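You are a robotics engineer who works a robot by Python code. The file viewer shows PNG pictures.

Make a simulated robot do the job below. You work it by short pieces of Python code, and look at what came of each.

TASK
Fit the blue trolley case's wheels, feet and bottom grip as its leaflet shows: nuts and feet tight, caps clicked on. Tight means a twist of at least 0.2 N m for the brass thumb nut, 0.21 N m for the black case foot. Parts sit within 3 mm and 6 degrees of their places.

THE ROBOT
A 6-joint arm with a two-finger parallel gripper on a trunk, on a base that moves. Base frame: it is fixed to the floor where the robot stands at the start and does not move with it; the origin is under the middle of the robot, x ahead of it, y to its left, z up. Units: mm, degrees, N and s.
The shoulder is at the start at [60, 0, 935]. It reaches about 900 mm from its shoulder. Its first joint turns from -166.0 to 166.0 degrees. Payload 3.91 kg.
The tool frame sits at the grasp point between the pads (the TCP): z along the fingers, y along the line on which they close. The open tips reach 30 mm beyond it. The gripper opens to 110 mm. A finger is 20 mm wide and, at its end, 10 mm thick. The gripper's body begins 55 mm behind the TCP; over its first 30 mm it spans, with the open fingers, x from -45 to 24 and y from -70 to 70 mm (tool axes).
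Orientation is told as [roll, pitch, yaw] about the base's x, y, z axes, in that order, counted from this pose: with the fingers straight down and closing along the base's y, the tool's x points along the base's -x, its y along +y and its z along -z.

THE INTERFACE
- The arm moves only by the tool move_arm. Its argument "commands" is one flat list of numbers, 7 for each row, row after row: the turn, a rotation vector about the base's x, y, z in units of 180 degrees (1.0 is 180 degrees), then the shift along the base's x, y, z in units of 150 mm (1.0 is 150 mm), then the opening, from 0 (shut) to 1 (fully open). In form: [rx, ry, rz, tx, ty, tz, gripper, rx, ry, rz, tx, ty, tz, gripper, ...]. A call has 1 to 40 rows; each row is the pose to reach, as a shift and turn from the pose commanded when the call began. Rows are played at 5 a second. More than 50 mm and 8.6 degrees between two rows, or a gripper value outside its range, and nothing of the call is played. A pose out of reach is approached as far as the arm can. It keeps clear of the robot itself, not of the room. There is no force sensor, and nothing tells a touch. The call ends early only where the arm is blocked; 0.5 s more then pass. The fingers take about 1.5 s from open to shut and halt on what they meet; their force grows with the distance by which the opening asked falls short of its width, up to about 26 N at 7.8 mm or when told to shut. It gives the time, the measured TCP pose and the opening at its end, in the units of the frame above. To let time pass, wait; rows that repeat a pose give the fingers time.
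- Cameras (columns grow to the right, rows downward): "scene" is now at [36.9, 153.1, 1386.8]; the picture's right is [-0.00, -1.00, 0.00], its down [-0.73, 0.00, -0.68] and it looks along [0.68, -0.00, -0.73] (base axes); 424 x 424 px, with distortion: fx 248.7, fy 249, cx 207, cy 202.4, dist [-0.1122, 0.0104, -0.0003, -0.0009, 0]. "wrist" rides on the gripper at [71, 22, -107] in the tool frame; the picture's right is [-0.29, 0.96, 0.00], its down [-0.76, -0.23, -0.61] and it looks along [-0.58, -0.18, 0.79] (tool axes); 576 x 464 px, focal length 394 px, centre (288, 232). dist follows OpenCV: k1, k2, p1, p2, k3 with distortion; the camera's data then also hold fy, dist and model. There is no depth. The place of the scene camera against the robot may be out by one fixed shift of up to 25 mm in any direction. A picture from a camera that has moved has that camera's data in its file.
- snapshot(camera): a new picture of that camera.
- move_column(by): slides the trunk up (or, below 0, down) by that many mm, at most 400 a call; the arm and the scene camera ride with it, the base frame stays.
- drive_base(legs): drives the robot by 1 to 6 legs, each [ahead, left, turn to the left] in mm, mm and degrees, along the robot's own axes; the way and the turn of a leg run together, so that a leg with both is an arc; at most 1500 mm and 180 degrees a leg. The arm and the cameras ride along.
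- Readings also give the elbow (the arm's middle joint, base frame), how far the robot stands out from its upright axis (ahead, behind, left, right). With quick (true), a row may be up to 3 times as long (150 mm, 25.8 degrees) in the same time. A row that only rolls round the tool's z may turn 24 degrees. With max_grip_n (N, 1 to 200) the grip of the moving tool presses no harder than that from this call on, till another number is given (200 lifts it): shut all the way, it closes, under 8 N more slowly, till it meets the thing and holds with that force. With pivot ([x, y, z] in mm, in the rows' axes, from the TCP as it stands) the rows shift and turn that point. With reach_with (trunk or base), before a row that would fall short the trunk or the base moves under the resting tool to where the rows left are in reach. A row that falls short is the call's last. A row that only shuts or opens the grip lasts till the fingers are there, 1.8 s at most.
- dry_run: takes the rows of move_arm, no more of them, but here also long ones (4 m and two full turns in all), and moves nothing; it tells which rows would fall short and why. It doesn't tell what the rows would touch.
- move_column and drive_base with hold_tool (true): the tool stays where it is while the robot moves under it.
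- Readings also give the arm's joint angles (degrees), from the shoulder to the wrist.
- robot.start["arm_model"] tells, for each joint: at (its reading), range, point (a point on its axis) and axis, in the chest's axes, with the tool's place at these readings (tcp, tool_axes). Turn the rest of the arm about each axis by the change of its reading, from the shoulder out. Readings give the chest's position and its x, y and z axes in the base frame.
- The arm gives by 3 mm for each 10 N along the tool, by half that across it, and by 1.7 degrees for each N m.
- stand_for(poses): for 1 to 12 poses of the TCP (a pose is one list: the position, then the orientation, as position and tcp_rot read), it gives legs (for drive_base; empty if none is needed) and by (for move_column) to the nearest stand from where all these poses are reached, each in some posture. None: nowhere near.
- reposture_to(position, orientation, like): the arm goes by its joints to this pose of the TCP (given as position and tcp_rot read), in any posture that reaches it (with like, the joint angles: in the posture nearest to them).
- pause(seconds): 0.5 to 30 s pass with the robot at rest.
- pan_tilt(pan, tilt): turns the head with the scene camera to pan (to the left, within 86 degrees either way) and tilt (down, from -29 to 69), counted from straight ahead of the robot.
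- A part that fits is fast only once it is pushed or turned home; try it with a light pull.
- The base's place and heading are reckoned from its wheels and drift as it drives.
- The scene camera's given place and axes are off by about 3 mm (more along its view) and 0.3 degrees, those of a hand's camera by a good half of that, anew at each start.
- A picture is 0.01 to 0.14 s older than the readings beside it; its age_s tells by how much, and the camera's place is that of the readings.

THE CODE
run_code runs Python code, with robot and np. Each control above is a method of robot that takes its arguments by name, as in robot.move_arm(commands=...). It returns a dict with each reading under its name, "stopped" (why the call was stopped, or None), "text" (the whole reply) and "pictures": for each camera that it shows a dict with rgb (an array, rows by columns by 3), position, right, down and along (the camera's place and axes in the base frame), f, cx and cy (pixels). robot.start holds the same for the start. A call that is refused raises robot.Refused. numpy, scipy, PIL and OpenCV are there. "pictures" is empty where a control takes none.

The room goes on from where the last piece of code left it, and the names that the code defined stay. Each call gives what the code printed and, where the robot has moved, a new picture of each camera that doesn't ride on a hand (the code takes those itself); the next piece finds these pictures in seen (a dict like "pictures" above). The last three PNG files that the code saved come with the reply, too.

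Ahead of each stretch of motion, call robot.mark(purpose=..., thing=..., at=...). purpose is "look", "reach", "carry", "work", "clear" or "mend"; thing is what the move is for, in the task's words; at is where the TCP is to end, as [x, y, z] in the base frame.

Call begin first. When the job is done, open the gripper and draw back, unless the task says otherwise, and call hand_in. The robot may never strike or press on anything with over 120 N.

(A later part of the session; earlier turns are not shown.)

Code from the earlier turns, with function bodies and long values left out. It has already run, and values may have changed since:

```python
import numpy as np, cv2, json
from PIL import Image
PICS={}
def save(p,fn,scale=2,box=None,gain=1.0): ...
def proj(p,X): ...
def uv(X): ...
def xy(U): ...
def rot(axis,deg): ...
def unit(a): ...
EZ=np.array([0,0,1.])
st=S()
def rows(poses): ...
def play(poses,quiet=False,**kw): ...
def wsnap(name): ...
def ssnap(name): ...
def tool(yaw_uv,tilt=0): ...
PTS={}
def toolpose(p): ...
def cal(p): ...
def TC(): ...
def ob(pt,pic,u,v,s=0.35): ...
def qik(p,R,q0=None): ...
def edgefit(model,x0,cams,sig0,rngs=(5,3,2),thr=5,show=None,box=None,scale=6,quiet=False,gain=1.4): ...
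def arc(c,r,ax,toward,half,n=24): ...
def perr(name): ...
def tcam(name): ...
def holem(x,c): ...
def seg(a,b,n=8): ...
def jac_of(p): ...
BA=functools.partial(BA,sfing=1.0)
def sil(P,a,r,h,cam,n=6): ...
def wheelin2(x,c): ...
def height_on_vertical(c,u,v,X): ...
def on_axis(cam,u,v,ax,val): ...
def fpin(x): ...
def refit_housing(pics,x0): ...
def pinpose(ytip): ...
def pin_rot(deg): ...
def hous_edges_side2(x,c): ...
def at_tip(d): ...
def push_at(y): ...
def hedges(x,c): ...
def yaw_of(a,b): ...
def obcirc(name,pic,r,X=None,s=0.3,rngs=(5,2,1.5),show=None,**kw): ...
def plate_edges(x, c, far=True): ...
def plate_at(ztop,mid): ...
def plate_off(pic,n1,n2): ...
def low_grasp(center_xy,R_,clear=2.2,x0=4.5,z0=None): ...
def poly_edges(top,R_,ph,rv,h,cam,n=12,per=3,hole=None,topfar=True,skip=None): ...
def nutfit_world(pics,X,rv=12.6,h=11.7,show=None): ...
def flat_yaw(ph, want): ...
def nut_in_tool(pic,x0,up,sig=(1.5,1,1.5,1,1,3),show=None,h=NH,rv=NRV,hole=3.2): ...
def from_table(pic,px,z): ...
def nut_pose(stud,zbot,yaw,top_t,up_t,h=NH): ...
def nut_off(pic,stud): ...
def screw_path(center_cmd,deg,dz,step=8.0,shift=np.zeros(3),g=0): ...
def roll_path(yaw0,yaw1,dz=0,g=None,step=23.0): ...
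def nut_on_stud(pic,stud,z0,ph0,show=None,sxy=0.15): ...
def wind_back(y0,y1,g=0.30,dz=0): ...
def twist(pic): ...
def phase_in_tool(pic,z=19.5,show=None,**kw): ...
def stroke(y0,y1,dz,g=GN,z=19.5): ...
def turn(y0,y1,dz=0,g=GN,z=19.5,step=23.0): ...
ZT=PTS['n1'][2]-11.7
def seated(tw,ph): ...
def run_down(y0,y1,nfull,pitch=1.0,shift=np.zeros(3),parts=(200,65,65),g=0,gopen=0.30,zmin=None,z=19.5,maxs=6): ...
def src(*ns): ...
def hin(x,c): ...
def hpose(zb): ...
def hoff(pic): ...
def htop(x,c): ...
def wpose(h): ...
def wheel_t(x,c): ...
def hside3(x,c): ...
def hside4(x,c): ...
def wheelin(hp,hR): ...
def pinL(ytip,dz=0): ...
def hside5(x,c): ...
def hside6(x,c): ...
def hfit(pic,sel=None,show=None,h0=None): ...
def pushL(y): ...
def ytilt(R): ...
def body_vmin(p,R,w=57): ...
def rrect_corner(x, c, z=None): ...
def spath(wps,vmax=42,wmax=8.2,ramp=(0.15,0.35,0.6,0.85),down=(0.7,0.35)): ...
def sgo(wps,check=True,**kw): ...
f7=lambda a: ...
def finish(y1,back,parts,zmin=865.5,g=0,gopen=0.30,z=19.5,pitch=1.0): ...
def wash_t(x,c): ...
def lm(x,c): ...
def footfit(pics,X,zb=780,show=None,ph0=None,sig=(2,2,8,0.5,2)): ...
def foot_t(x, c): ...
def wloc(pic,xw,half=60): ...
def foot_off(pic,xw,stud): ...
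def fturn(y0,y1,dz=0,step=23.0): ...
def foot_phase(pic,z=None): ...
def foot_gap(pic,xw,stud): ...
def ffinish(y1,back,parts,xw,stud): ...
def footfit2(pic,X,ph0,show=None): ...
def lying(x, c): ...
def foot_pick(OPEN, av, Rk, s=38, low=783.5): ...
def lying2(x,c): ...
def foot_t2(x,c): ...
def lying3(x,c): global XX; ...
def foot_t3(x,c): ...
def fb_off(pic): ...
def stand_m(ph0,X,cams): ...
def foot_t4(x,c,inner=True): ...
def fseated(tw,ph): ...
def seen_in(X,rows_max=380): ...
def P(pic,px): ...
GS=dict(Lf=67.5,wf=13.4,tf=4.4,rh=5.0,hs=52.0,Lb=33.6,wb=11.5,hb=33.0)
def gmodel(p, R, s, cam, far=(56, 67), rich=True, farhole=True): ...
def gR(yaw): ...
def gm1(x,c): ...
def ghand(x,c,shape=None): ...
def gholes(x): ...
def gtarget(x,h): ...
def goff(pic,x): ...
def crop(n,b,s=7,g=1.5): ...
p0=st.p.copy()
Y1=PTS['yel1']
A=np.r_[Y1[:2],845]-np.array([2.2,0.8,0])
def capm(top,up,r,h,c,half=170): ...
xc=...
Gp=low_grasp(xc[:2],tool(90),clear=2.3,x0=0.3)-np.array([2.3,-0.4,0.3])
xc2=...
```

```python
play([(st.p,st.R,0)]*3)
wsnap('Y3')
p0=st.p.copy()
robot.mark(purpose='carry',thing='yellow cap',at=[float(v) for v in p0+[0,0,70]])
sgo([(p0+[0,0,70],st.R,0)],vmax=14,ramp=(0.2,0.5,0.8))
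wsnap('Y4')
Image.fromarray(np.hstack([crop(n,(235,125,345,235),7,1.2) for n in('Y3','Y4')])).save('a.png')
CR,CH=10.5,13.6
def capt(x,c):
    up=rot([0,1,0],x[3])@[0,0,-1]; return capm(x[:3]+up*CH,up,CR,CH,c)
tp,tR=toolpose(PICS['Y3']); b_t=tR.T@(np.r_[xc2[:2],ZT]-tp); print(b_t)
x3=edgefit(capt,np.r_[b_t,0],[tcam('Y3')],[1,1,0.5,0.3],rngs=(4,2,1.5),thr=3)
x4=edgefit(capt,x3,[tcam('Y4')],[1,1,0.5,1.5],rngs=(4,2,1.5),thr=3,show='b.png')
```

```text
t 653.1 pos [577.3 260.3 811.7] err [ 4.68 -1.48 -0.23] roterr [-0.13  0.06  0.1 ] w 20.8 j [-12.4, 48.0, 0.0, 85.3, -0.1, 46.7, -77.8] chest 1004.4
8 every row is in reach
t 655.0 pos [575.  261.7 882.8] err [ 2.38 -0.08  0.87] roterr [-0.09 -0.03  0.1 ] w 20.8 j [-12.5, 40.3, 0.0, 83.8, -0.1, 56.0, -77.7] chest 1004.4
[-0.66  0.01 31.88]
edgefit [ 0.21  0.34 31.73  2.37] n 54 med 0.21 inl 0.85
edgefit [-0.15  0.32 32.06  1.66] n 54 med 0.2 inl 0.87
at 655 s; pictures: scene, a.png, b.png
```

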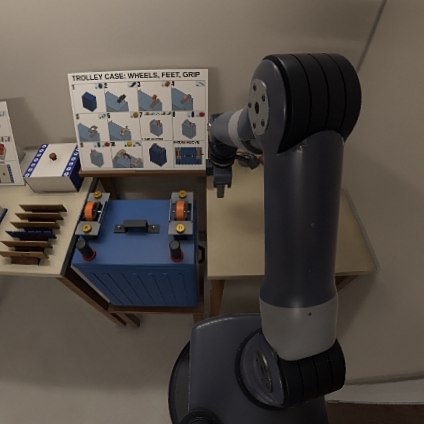

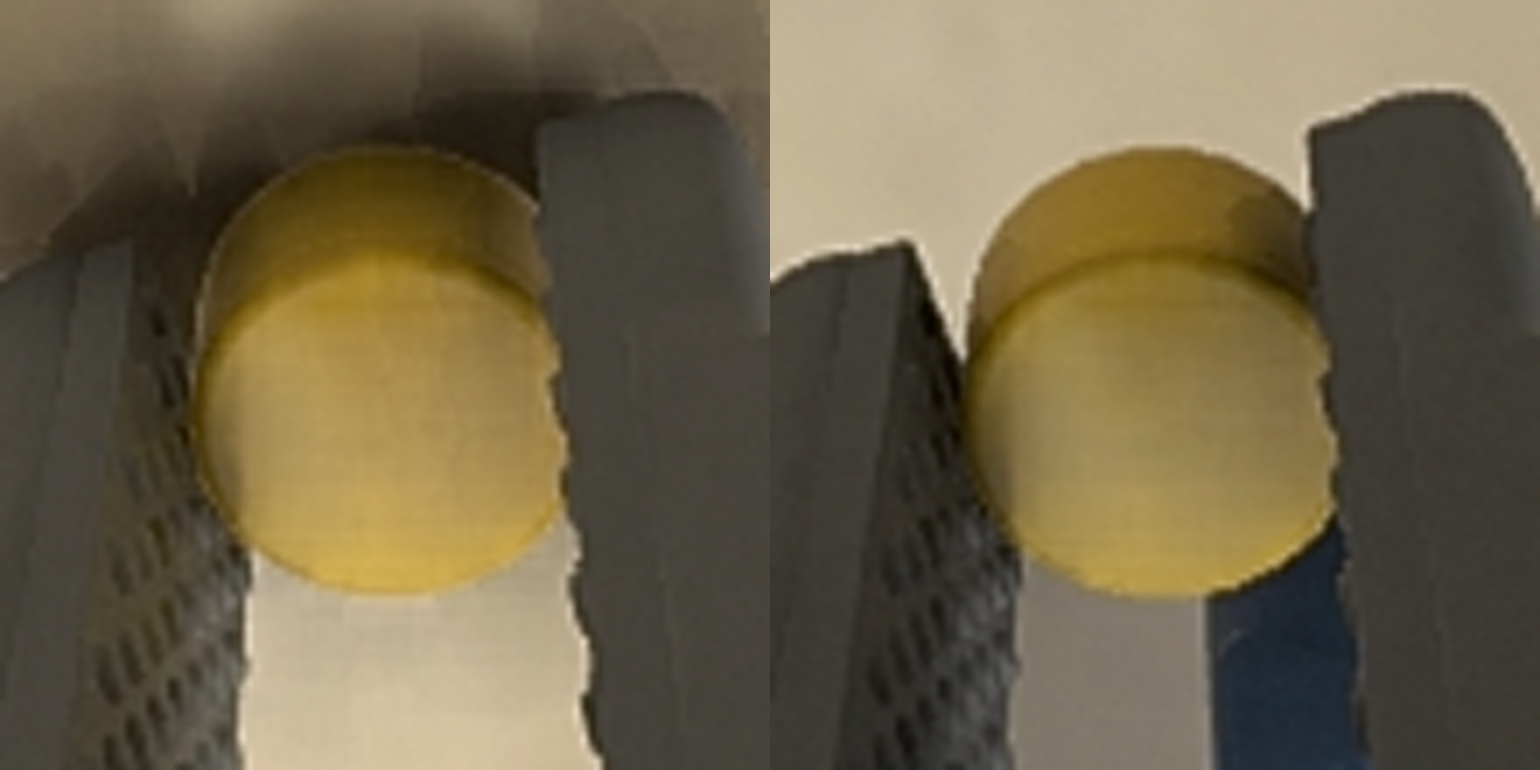

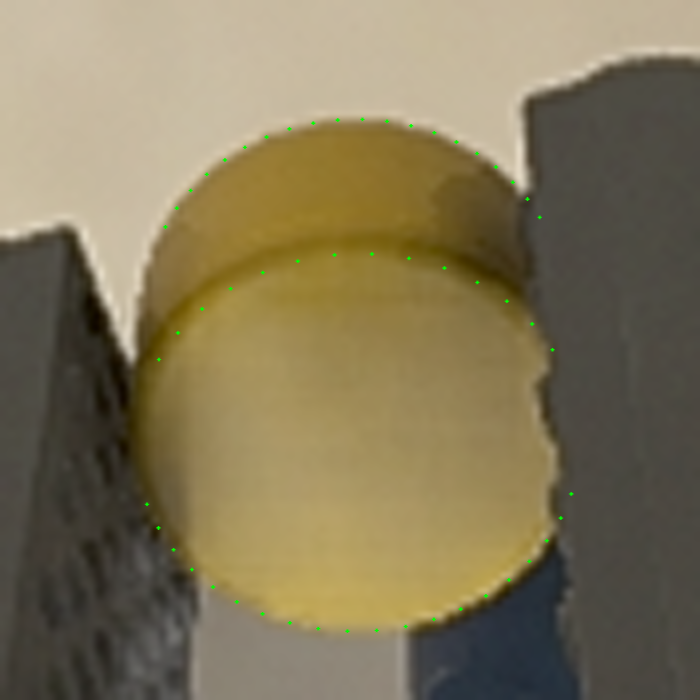

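```python
def capt2(x,c):
    up=rot([0,1,0],x[3])@[0,0,-1]; L=capm(x[:3]+up*x[4],up,CR,x[4],c); return [L[0],L[2]]
x4=edgefit(capt2,[0,0.3,31.9,0,13.4],[tcam('Y4')],[1,1,0.3,0.05,1],rngs=(3,2,1.5),thr=3)
CB=x4[:3].copy()
SL=PTS['gLt']
Tp=SL+[0,0,30]-tool(90)@CB-np.array([2.7,0.4,0]); print(uv(Tp))
robot.mark(purpose='carry',thing='yellow cap',at=[float(v) for v in Tp])
sgo([(xy([612,105,922]),st.R,0),(xy([560,270,922]),st.R,0),(Tp+[0,0,22],st.R,0),(Tp,st.R,0,16)],vmax=30,ramp=(0.1,0.25,0.45,0.65,0.85))
wsnap('Y5'); save(PICS['Y5'],'a.png',2,gain=1.2); print(perr('Y5'),proj(cal('Y5'),SL))
Image.fromarray(np.hstack([crop(n,(235,100,345,235),7,1.2) for n in('Y4','Y5')])).save('b.png')
```

```text
edgefit [-0.21  0.38 31.89  0.   13.57] n 40 med 0.19 inl 0.85
[526.31 363.36 876.31]
17 every row is in reach
t 658.8 pos [382.4 515.  876.7] err [3.06 0.09 0.39] roterr [-0.09 -0.03  0.1 ] w 20.8 j [-48.1, 49.5, 0.0, 68.0, -0.1, 62.5, -42.1] chest 1004.4
[2.27 0.56 0.3 ] [[289.63 138.47]]
at 659 s; pictures: scene, a.png, b.png
```

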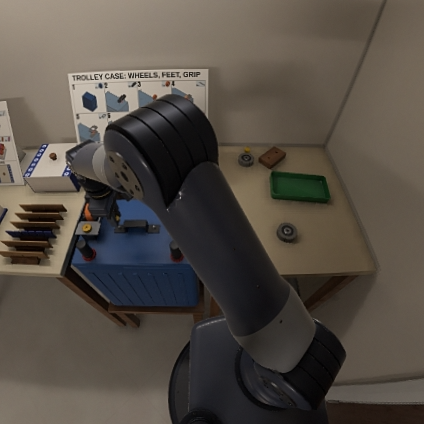

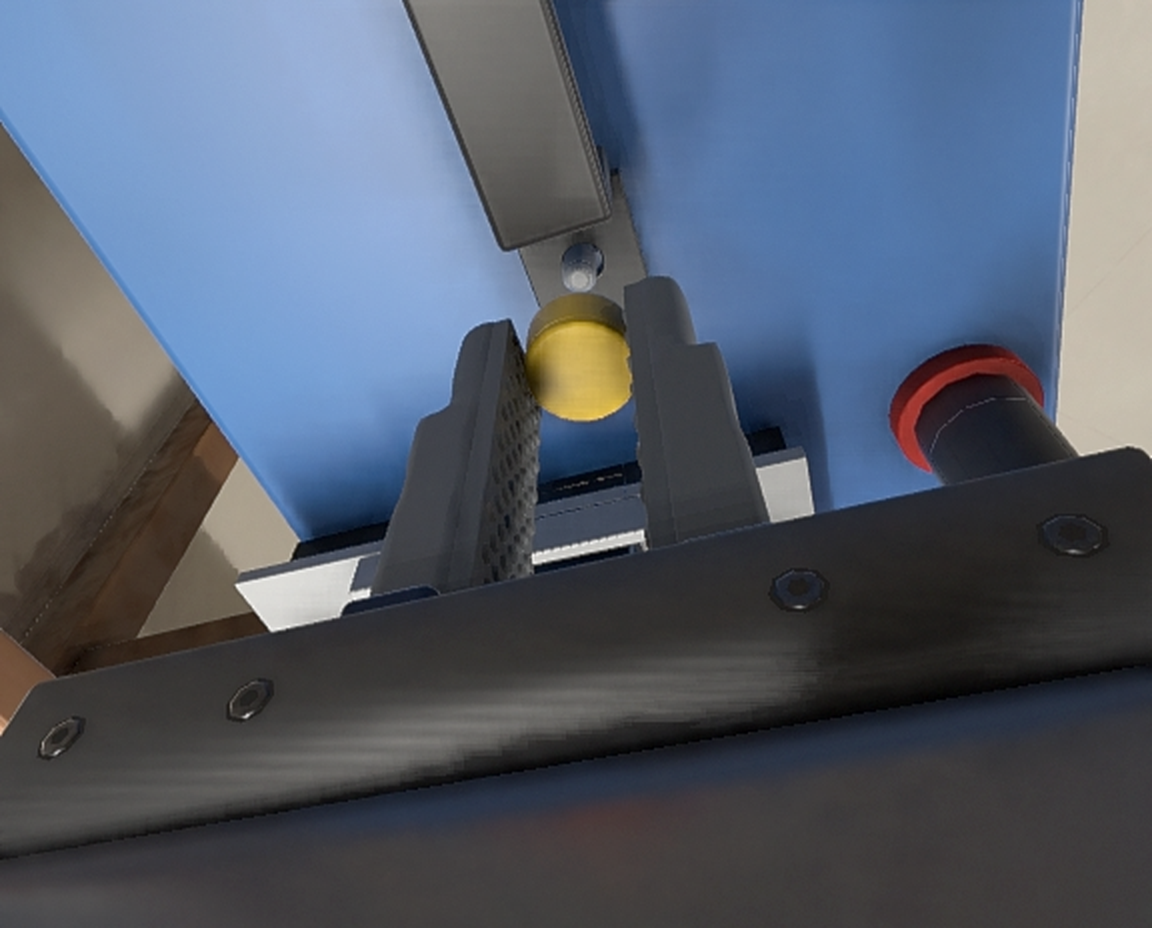

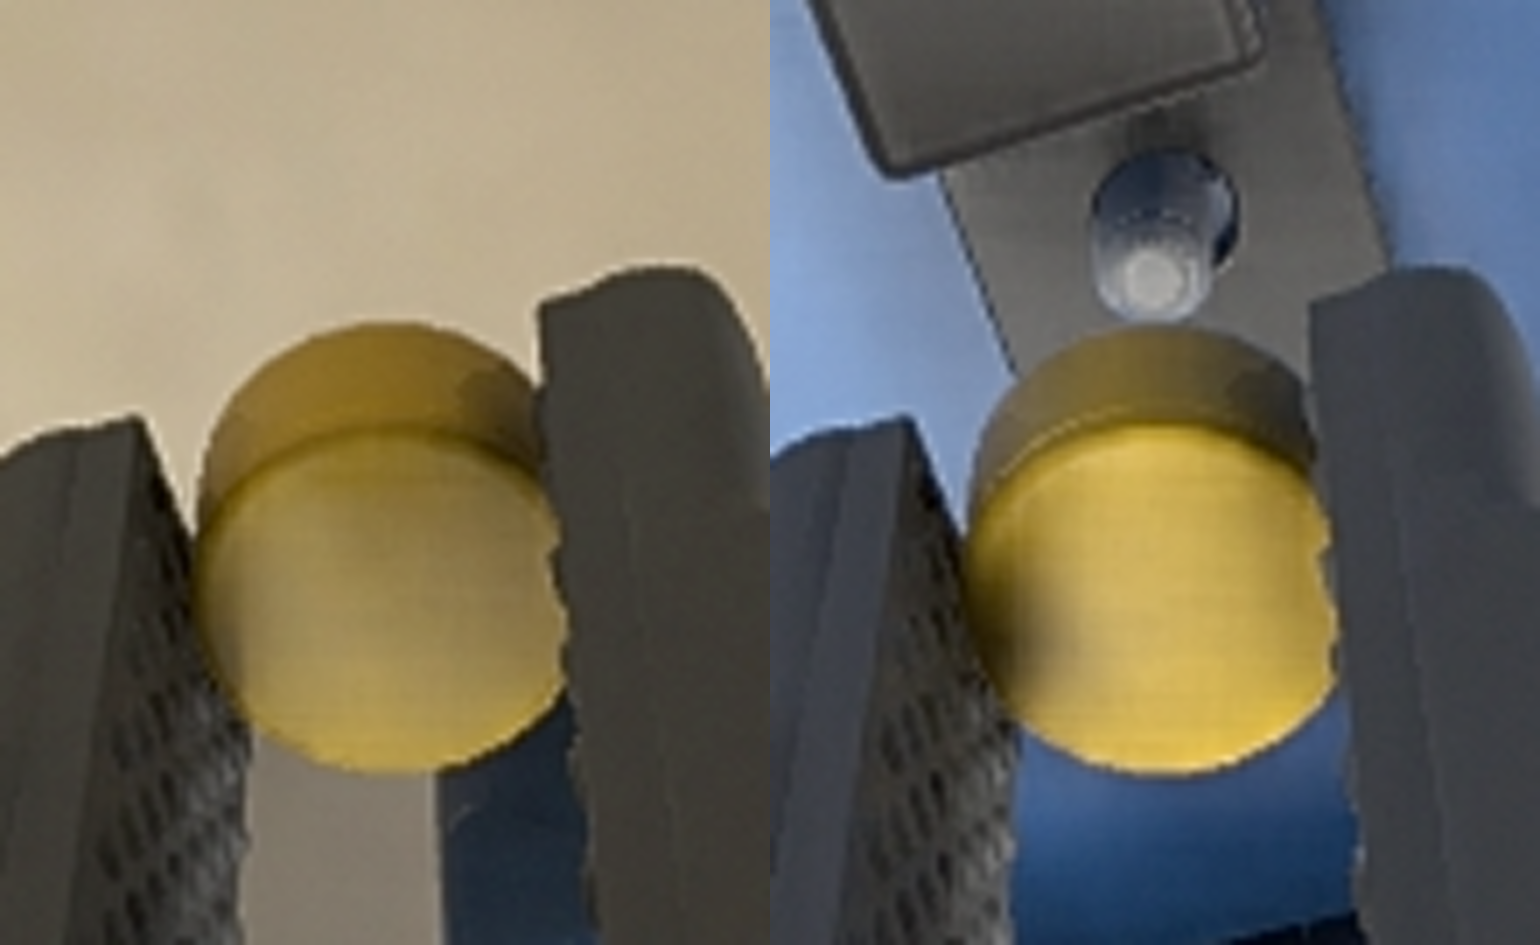

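```python
ob('gLt','Y5',290.0,140.4,0.3); BA(only=['gL'])
def cap_off(pic,S_,CB):
    tp,tR=toolpose(PICS[pic]); o=tp+tR@CB-S_; print('cap bottom - tip',uv(o),'tilt',uv(tR@np.array([0,0,-1.]))[:2]*57.3,'err',perr(pic)); return o
o=cap_off('Y5',PTS['gLt'],CB)
# bridge's top end as a local reference
def brm(x,c,end=1):
    p=(PTS['gLt']+PTS['gRt'])/2; p=np.r_[p[:2],800.4]+x[:3]; R=gR(90.69); T=lambda L:p+np.asarray(L)@R.T; s=GS
    return [T(seg([-10*end,-s['wb']*end,s['hb']],[31*end,-s['wb']*end,s['hb']],24)),T(seg([s['Lb']*end,-10,s['hb']],[s['Lb']*end,10,s['hb']],14))]
b5=edgefit(brm,[0,0,0],[cal('Y5')],[2,2,0.01],rngs=(4,2,1.5),thr=3)
Tp=st.p-np.r_[o[:2],o[2]-2]
robot.mark(purpose='carry',thing='yellow cap',at=[float(v) for v in Tp])
sgo([(np.r_[Tp[:2],st.p[2]-12],st.R,0),(Tp,st.R,0)],vmax=9,ramp=(0.5,),check=False)
wsnap('Y6'); o=cap_off('Y6',PTS['gLt'],CB); b6=edgefit(brm,b5,[cal('Y6')],[2,2,0.01],rngs=(4,2,1.5),thr=3,show='b.png'); print('corr',uv(o-(b6-b5)))
save(PICS['Y6'],'a.png',4,box=(180,60,420,260),gain=1.2)
```

```text
HE [ 2.29 -0.28 -2.02  0.05  0.01  0.02] f -0.0 dq [ 0. -0.  0.  0. -0.  0.] fing [-0.22  0.73 -0.66] chi2 288.5 px 0.17 tool px 0.88 pose rms [0.4  0.39 0.34 0.01 0.01 0.01]
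  gLt [528.61 363.11 814.42] [0.11 0.12 0.16]
cap bottom - tip [-0.43 -0.55 30.01] tilt [0.02 0.14] err [ 2.44 -0.14  0.02]
edgefit [-0.95  0.36  0.  ] n 38 med 0.17 inl 0.97
t 660.1 pos [383.5 515.1 848. ] err [ 3.94 -0.47 -0.3 ] roterr [-0.19 -0.07  0.1 ] w 20.8 j [-48.2, 52.1, 0.0, 68.5, -0.1, 59.4, -42.1] chest 1004.4
cap bottom - tip [0.68 0.5  1.95] tilt [0.06 0.12] err [ 2.94  0.55 -0.04]
edgefit [-0.67  0.47  0.  ] n 38 med 0.18 inl 1.0
corr [0.38 0.49 1.95]
at 660 s; pictures: scene, b.png, a.png
```

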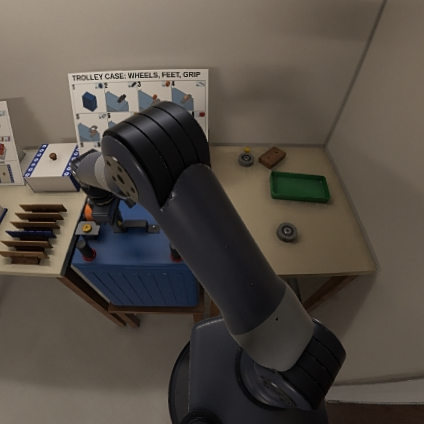

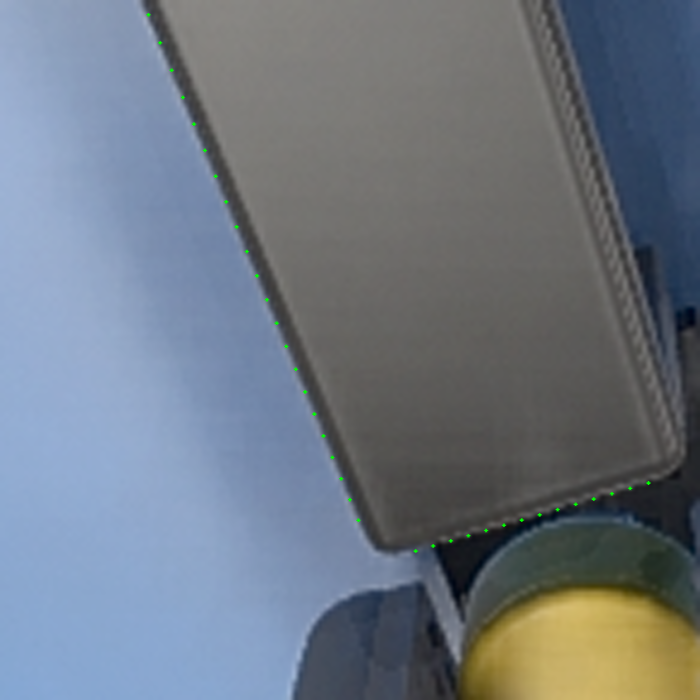

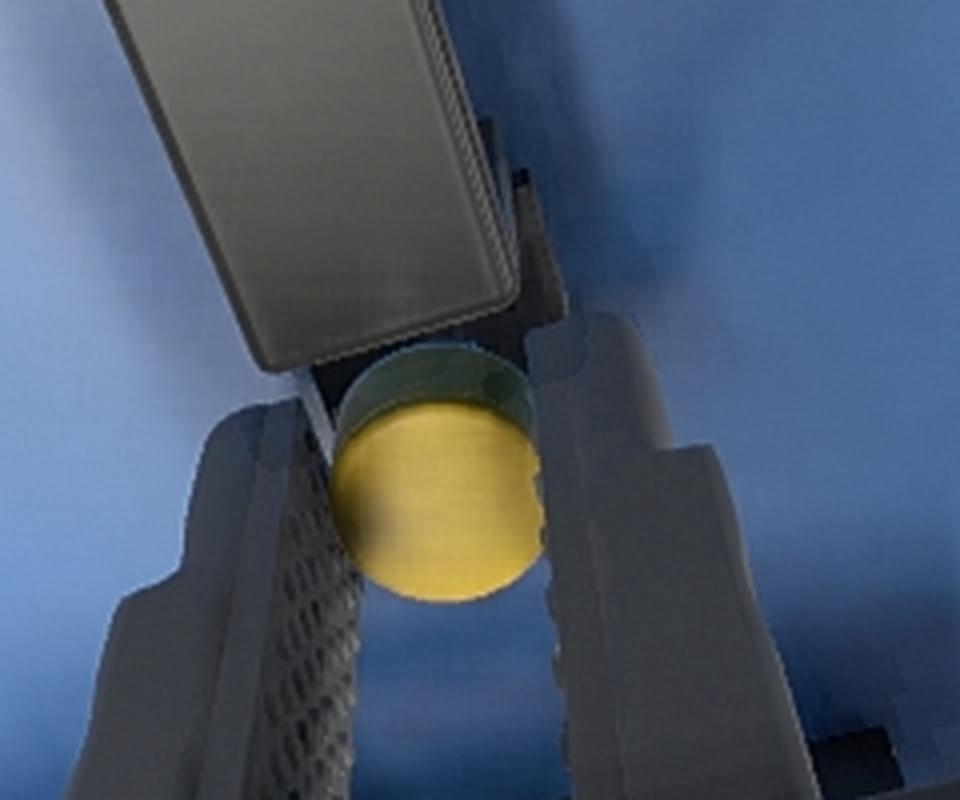

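```python
oc=o-(b6-b5)
Tp=st.p-np.r_[oc[:2]*0.8,oc[2]+9.6]
robot.mark(purpose='work',thing='yellow cap',at=[float(v) for v in Tp])
p0=st.p.copy()
play([(np.r_[Tp[:2],p0[2]+(Tp[2]-p0[2])*t],st.R,0) for t in(0.12,0.35,0.6,0.85,1)])
wsnap('Y7'); o=cap_off('Y7',PTS['gLt'],CB); b7=edgefit(brm,b6,[cal('Y7')],[2,2,0.01],rngs=(4,2,1.5),thr=3); print('corr',uv(o-(b7-b5)))
Image.fromarray(np.hstack([crop(n,(235,120,345,235),7,1.3) for n in('Y6','Y7')])).save('a.png')
```

```text
t 661.4 pos [382.  515.2 838.8] err [2.6  0.1  2.04] roterr [-0.09 -0.03  0.1 ] w 20.8 j [-48.2, 52.9, 0.0, 69.2, -0.1, 58.0, -42.0] chest 1004.4
cap bottom - tip [-0.38  0.09 -7.86] tilt [0.01 0.06] err [2.22 0.24 1.71]
edgefit [-1.2   1.34  0.  ] n 38 med 0.16 inl 0.79
corr [-0.46 -0.92 -7.86]
at 661 s; pictures: scene, a.png
```

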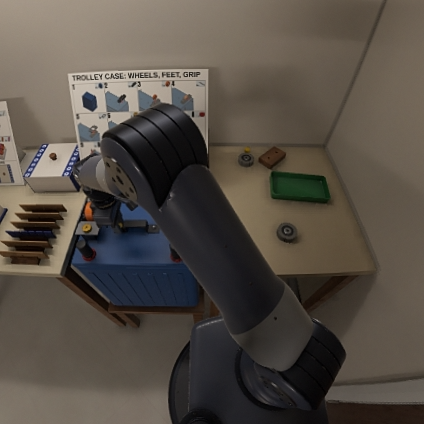

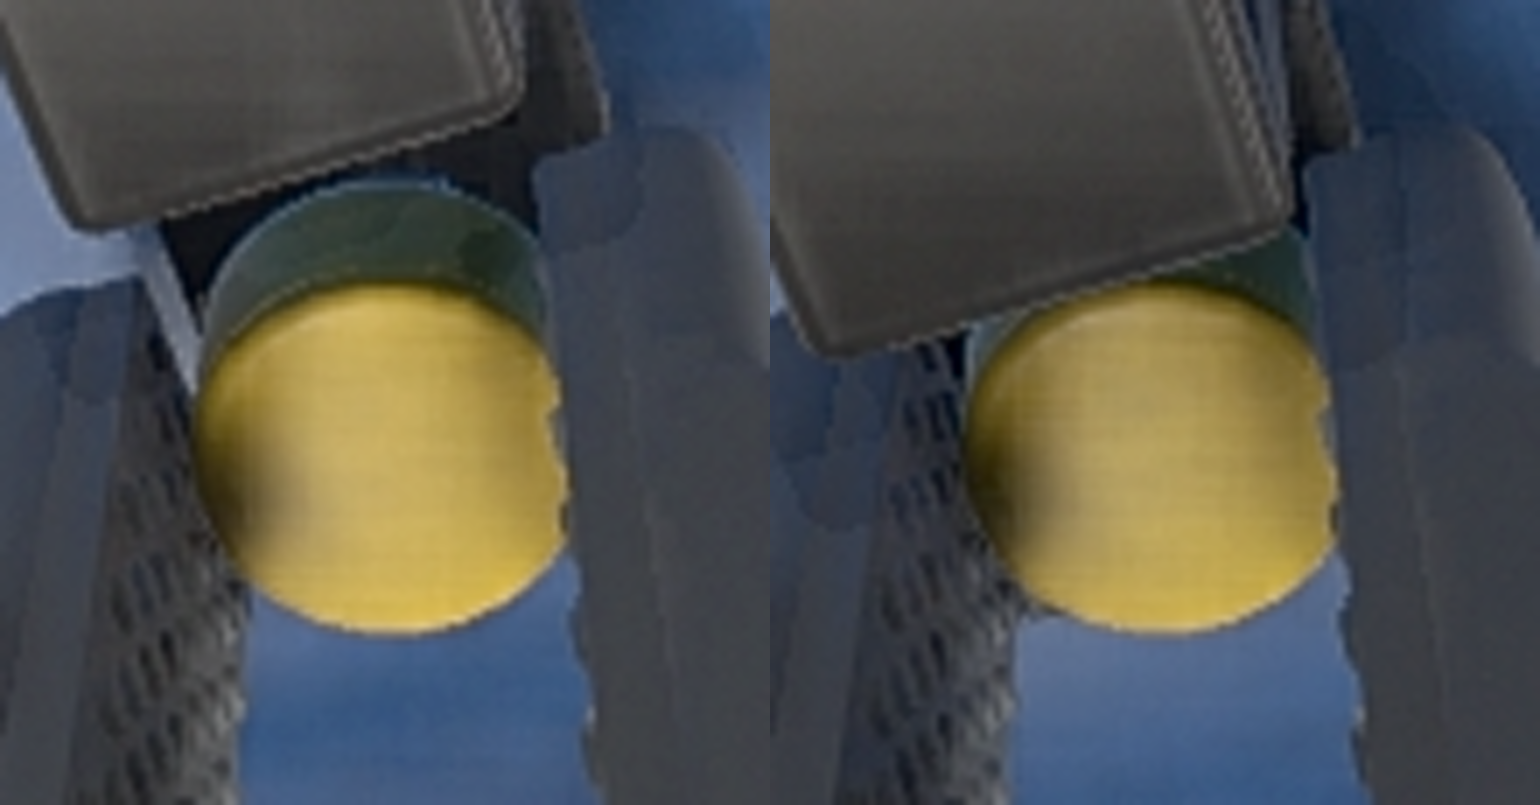

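```python
def shift_px(a,b,box,rng=8):
    A=cv2.resize(PICS[a]['rgb'][box[1]:box[3],box[0]:box[2]],None,fx=6,fy=6,interpolation=cv2.INTER_CUBIC)
    B=cv2.resize(PICS[b]['rgb'][box[1]-rng:box[3]+rng,box[0]-rng:box[2]+rng],None,fx=6,fy=6,interpolation=cv2.INTER_CUBIC)
    _,mx,_,loc=cv2.minMaxLoc(cv2.matchTemplate(B,A,cv2.TM_CCOEFF_NORMED)); return np.array(loc)/6-rng,round(mx,2)
robot.mark(purpose='work',thing='yellow cap',at=[float(v) for v in st.p-[0,0,5]])
play([(st.p-[0,0,2.5],st.R,0),(st.p-[0,0,5],st.R,0)])
wsnap('Y8'); o=cap_off('Y8',PTS['gLt'],CB); print('bridge',shift_px('Y7','Y8',(225,140,262,175)),'cap',shift_px('Y7','Y8',(272,195,310,216)))
Image.fromarray(np.hstack([crop(n,(235,120,345,235),7,1.3) for n in('Y7','Y8')])).save('a.png')
```

```text
t 662.0 pos [382.1 513.6 837.6] err [ 2.7  -1.5   5.84] roterr [-0.16 -0.16  0.1 ] w 20.8 j [-48.2, 53.2, 0.0, 68.9, -0.2, 58.0, -41.9] chest 1005.7
cap bottom - tip [-0.4  -1.16 -9.07] tilt [-0.06  0.18] err [ 2.55 -0.9   5.5 ]
bridge (array([ 0.17, -0.17]), 0.99) cap (array([0., 0.]), 0.99)
at 662 s; pictures: scene, a.png
```

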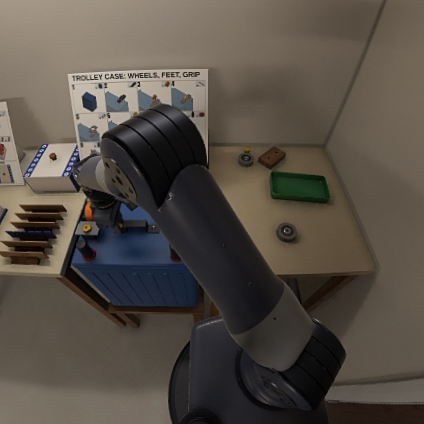

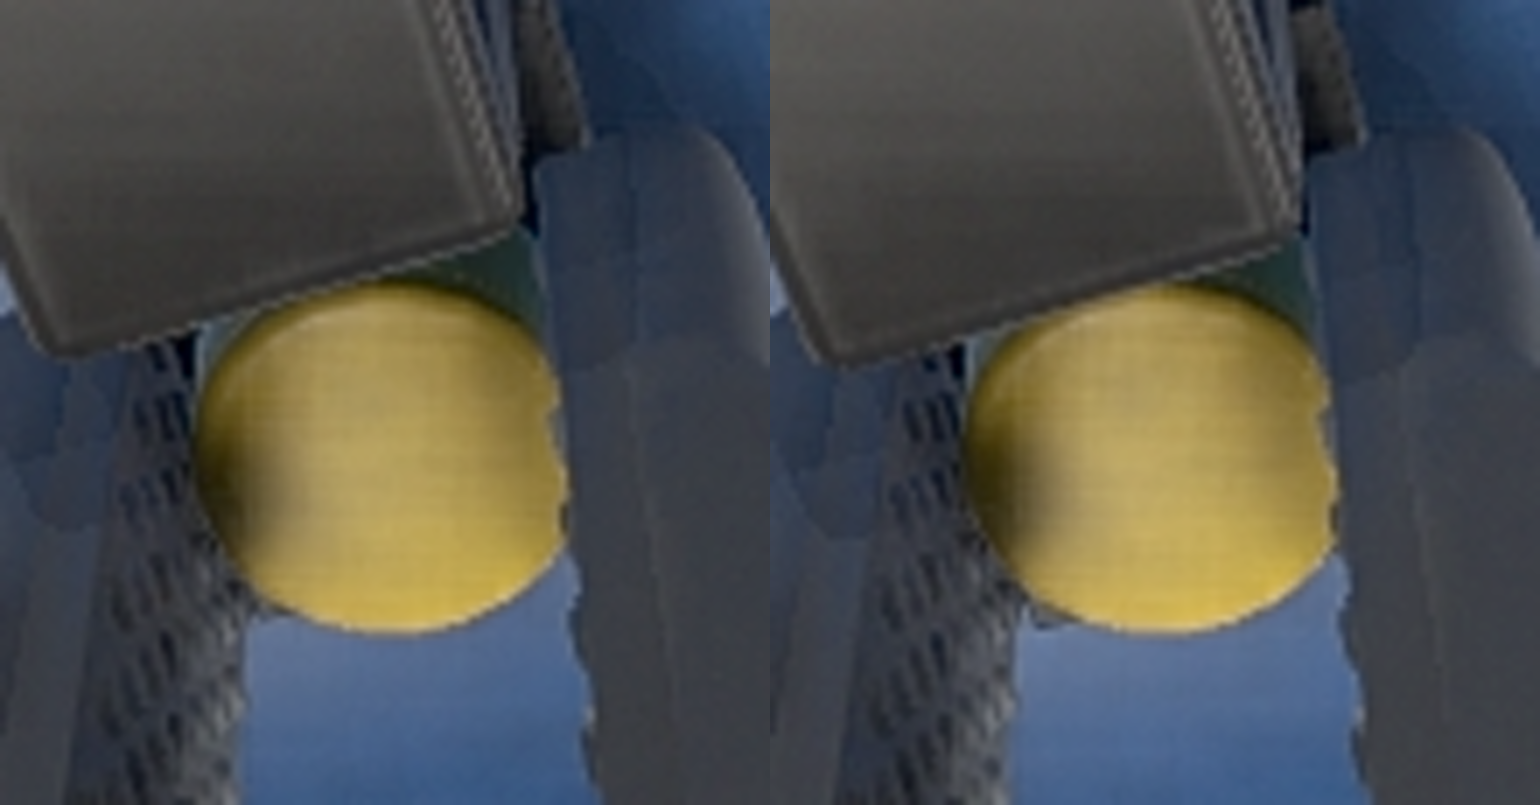

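```python
robot.mark(purpose='work',thing='yellow cap',at=[float(v) for v in st.p-[0,0,4]])
play([(st.p+[0,0.4,-2],st.R,0),(st.p+[0,0.8,-4],st.R,0)])
wsnap('Y9'); o=cap_off('Y9',PTS['gLt'],CB)
for a,b in(('Y7','Y8'),('Y8','Y9')): print('bridge',shift_px(a,b,(215,100,250,150)),'cap',shift_px(a,b,(280,195,310,216)),'plate',shift_px(a,b,(385,245,440,262),6))
save(PICS['Y9'],'b.png',2,gain=1.2)
Image.fromarray(np.hstack([crop(n,(235,120,345,235),7,1.3) for n in('Y8','Y9')])).save('a.png')
```

```text
t 662.4 pos [382.1 513.7 837.6] err [ 2.7  -2.2   9.84] roterr [-0.25 -0.19  0.2 ] w 20.8 j [-48.3, 53.3, 0.0, 68.7, -0.3, 58.1, -41.9] chest 1005.6
cap bottom - tip [-0.4  -1.12 -9.07] tilt [-0.08  0.26] err [ 2.51 -1.62  9.5 ]
bridge (array([ 0.  , -0.83]), 1.0) cap (array([0., 0.]), 1.0) plate (array([ 0.67, -0.17]), 0.98)
bridge (array([ 0.  , -0.17]), 1.0) cap (array([0., 0.]), 1.0) plate (array([0.17, 0.  ]), 1.0)
at 662 s; pictures: scene, b.png, a.png
```

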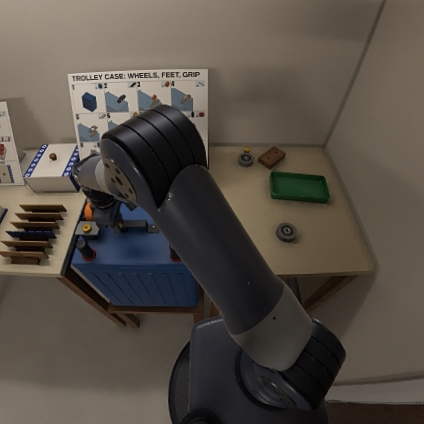

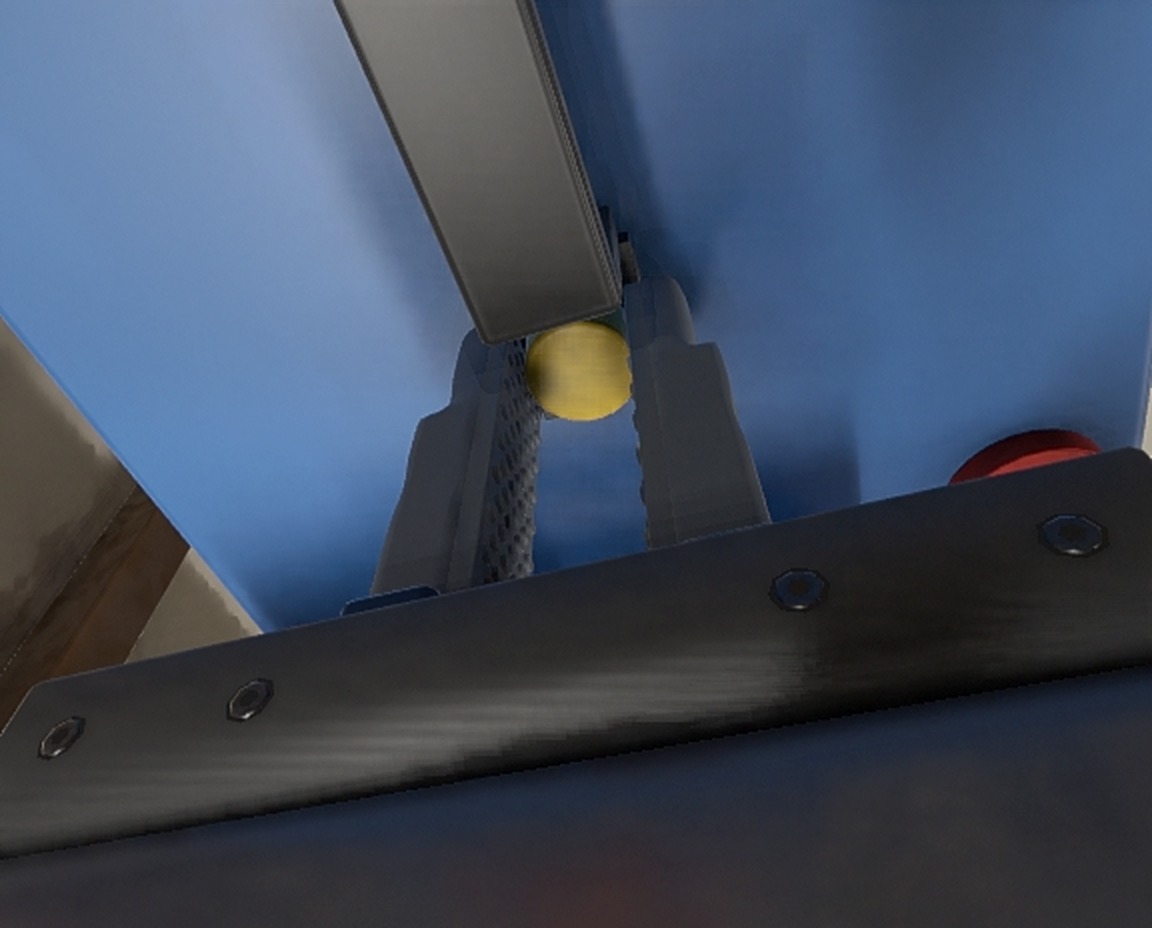

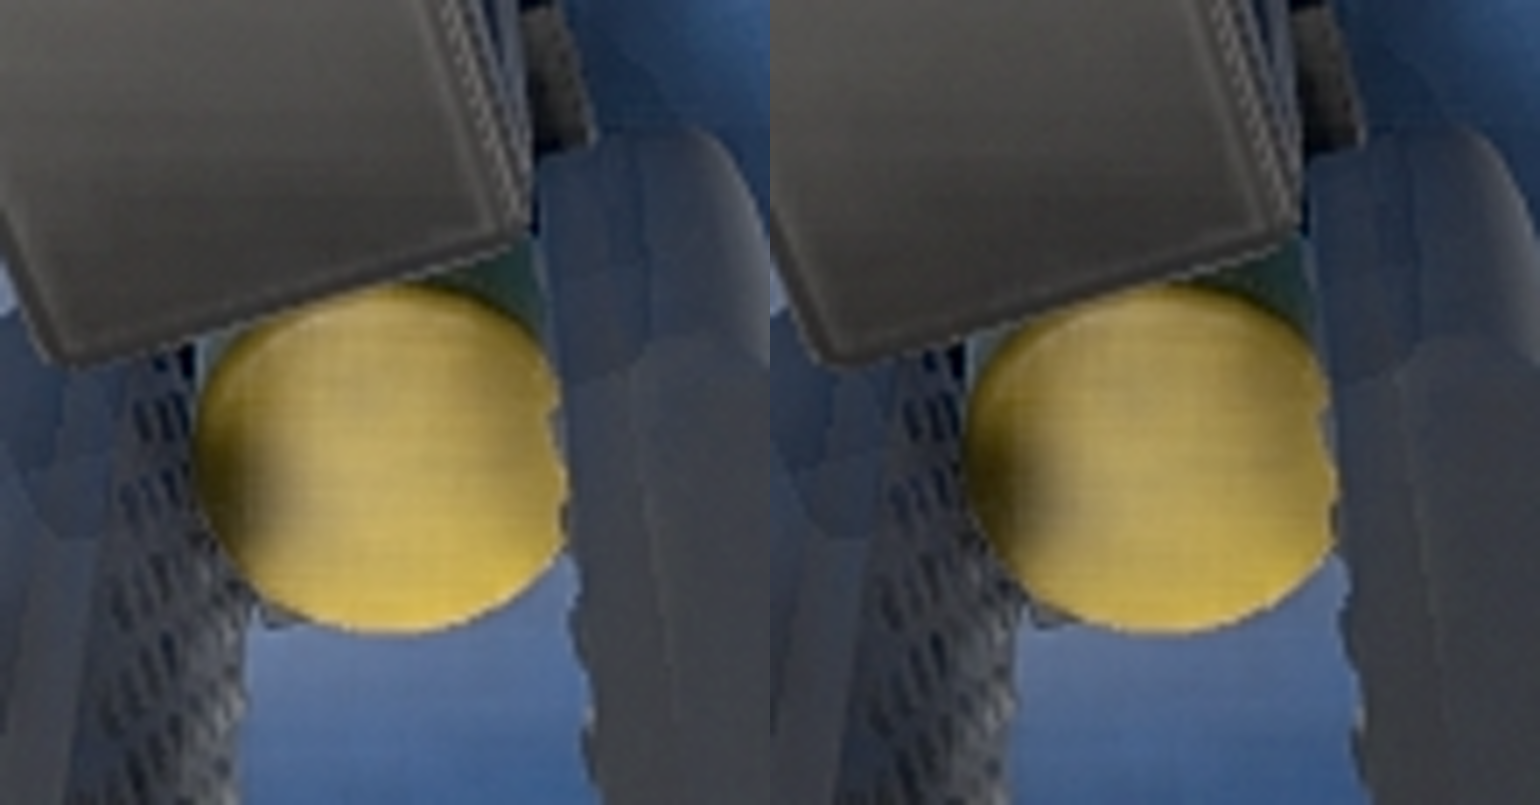

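```python
p0=st.p.copy(); Tp=p0+[0,-1.2,9.5+2.2]
robot.mark(purpose='work',thing='yellow cap',at=[float(v) for v in Tp])
play([(p0+[0,-0.6,5],st.R,0),(p0+[0,-1.2,9.5],st.R,0),(Tp,st.R,0)])
wsnap('Y10'); o=cap_off('Y10',PTS['gLt'],CB)
for a,b in(('Y9','Y10'),): print('bridge',shift_px(a,b,(215,100,250,150)),'cap',shift_px(a,b,(280,195,310,216)),'washer',shift_px(a,b,(470,208,550,232),6))
Image.fromarray(np.hstack([crop(n,(235,120,345,235),7,1.3) for n in('Y9','Y10')])).save('a.png')
```

```text
t 663.2 pos [382.1 513.6 837.6] err [ 2.7  -1.1  -1.86] roterr [-0.19 -0.07  0.2 ] w 20.8 j [-48.1, 52.9, 0.0, 69.2, -0.2, 57.9, -42.0] chest 1004.9
cap bottom - tip [-0.5  -1.15 -9.07] tilt [0.01 0.17] err [ 2.49 -0.51 -2.21]
bridge (array([ 0.  , -0.17]), 1.0) cap (array([0., 0.]), 1.0) washer (array([-0.33, -0.17]), 1.0)
at 663 s; pictures: scene, a.png
```

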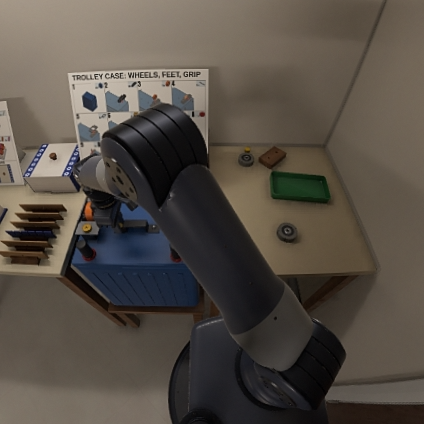

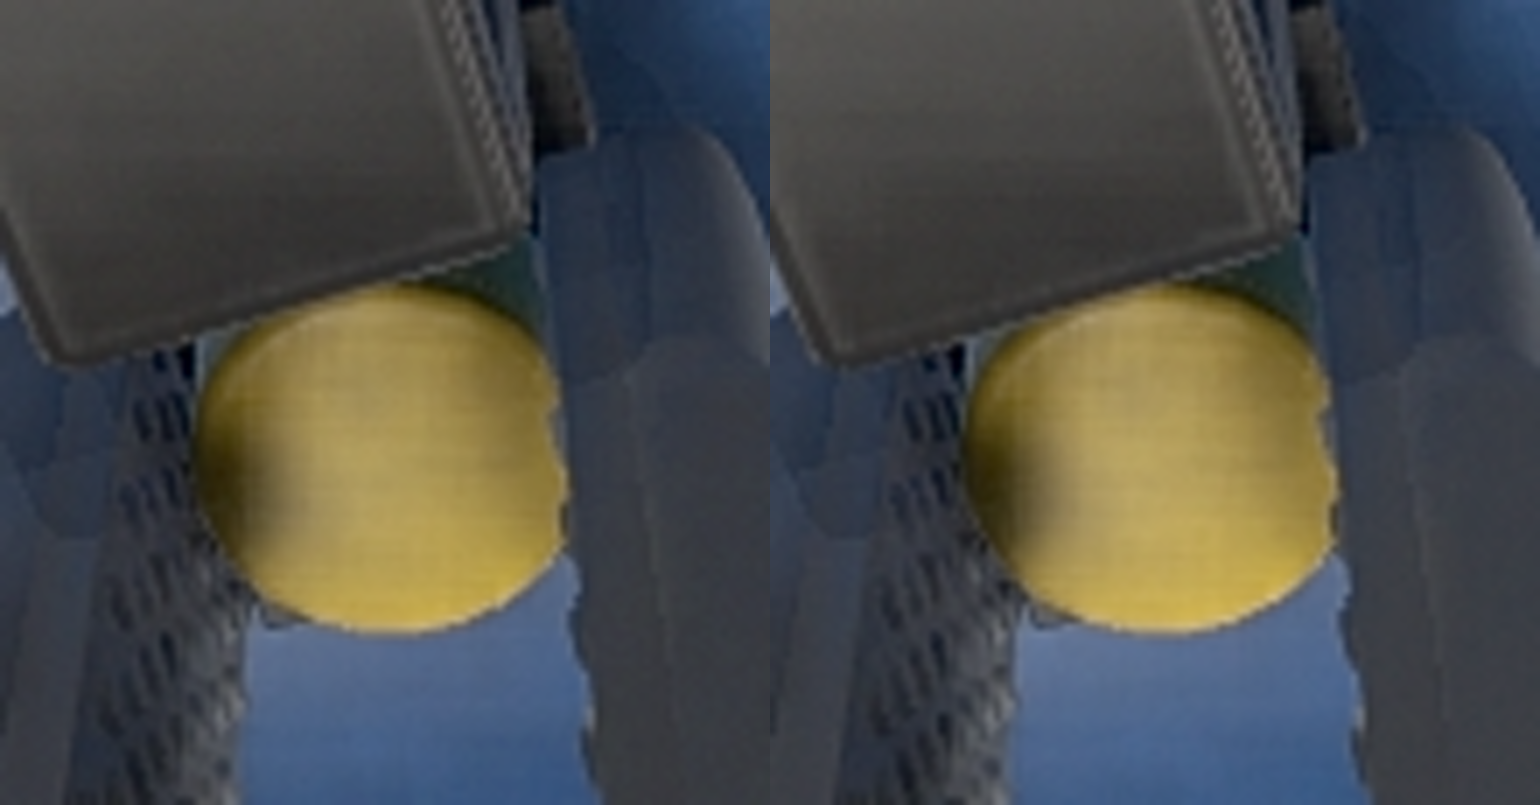

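```python
Y2=xy([908.5,-59.2,792.6])
L=seen_in(Y2,460)
for l in L: print(l)
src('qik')
sp=ssnap() if False else None
for tl in (15,17,19,21,23):
    for yw in (0,-10):
        R_=tool(yw,tl); p_=low_grasp(Y2[:2],R_,clear=2.0,x0=2.0)
        for dz in (0,60):
            t=robot.dry_run(commands=rows([(p_+[0,0,dz]-xy([dz*0.3,0,0]),R_,0.3)]))['text']; print(tl,yw,dz,t[:90])
```

```text
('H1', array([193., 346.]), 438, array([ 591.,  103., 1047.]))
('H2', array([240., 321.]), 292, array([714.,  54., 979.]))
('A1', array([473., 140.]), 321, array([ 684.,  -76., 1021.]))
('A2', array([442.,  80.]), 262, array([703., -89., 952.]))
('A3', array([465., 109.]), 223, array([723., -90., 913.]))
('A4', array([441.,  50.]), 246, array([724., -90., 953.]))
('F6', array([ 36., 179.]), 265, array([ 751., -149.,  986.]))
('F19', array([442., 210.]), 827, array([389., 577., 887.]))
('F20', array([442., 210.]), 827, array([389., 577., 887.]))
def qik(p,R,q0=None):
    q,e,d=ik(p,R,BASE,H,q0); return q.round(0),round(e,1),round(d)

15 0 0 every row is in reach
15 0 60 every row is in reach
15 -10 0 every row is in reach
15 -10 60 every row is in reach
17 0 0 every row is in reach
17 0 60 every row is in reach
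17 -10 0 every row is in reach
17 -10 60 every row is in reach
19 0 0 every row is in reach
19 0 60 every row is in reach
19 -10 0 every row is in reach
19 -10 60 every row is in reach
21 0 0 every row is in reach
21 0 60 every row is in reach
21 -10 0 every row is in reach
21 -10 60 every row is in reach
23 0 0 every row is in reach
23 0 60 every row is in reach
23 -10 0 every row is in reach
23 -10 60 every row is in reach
at 663 s; pictures: scene
```

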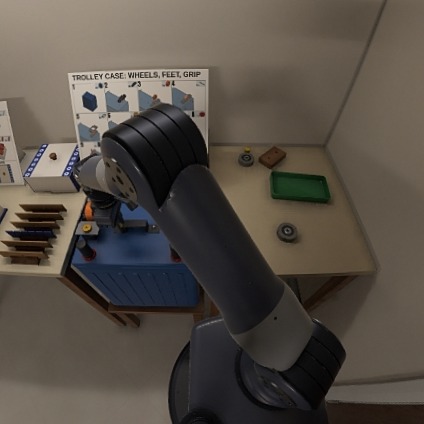

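```python
for tl in (12,15,18,20,22,25):
    R_=tool(0,tl); p_=low_grasp(Y2[:2],R_,clear=2.0,x0=2.0); print(tl,qik(p_,R_),qik(p_+xy([-15,0,45]),R_))
save(PICS['A3'],'a.png',2,gain=1.3)
save(PICS['F6'],'b.png',2,gain=1.3)
save(PICS['H2'],'c.png',2,gain=1.3)
```

```text
12 (array([ 2., 86.,  6.,  0., 76., -2.]), np.float64(0.0), 696) (array([ 2., 77., 17.,  0., 74., -2.]), np.float64(0.0), 683)
15 (array([ 2., 81., 17.,  0., 67., -2.]), np.float64(0.0), 684) (array([ 2., 74., 25.,  0., 67., -2.]), np.float64(0.0), 671)
18 (array([ 2., 78., 24.,  1., 60., -2.]), np.float64(0.0), 672) (array([ 2., 71., 31.,  1., 60., -2.]), np.float64(0.0), 659)
20 (array([ 2., 76., 28.,  1., 56., -2.]), np.float64(0.0), 664) (array([ 2., 69., 34.,  1., 56., -2.]), np.float64(0.0), 651)
22 (array([ 2., 75., 32.,  1., 51., -2.]), np.float64(0.0), 656) (array([ 2., 68., 38.,  1., 52., -2.]), np.float64(0.0), 643)
25 (array([ 2., 73., 37.,  1., 45., -2.]), np.float64(0.0), 645) (array([ 2., 66., 42.,  1., 47., -2.]), np.float64(0.0), 631)
at 663 s; pictures: a.png, b.png, c.png
```

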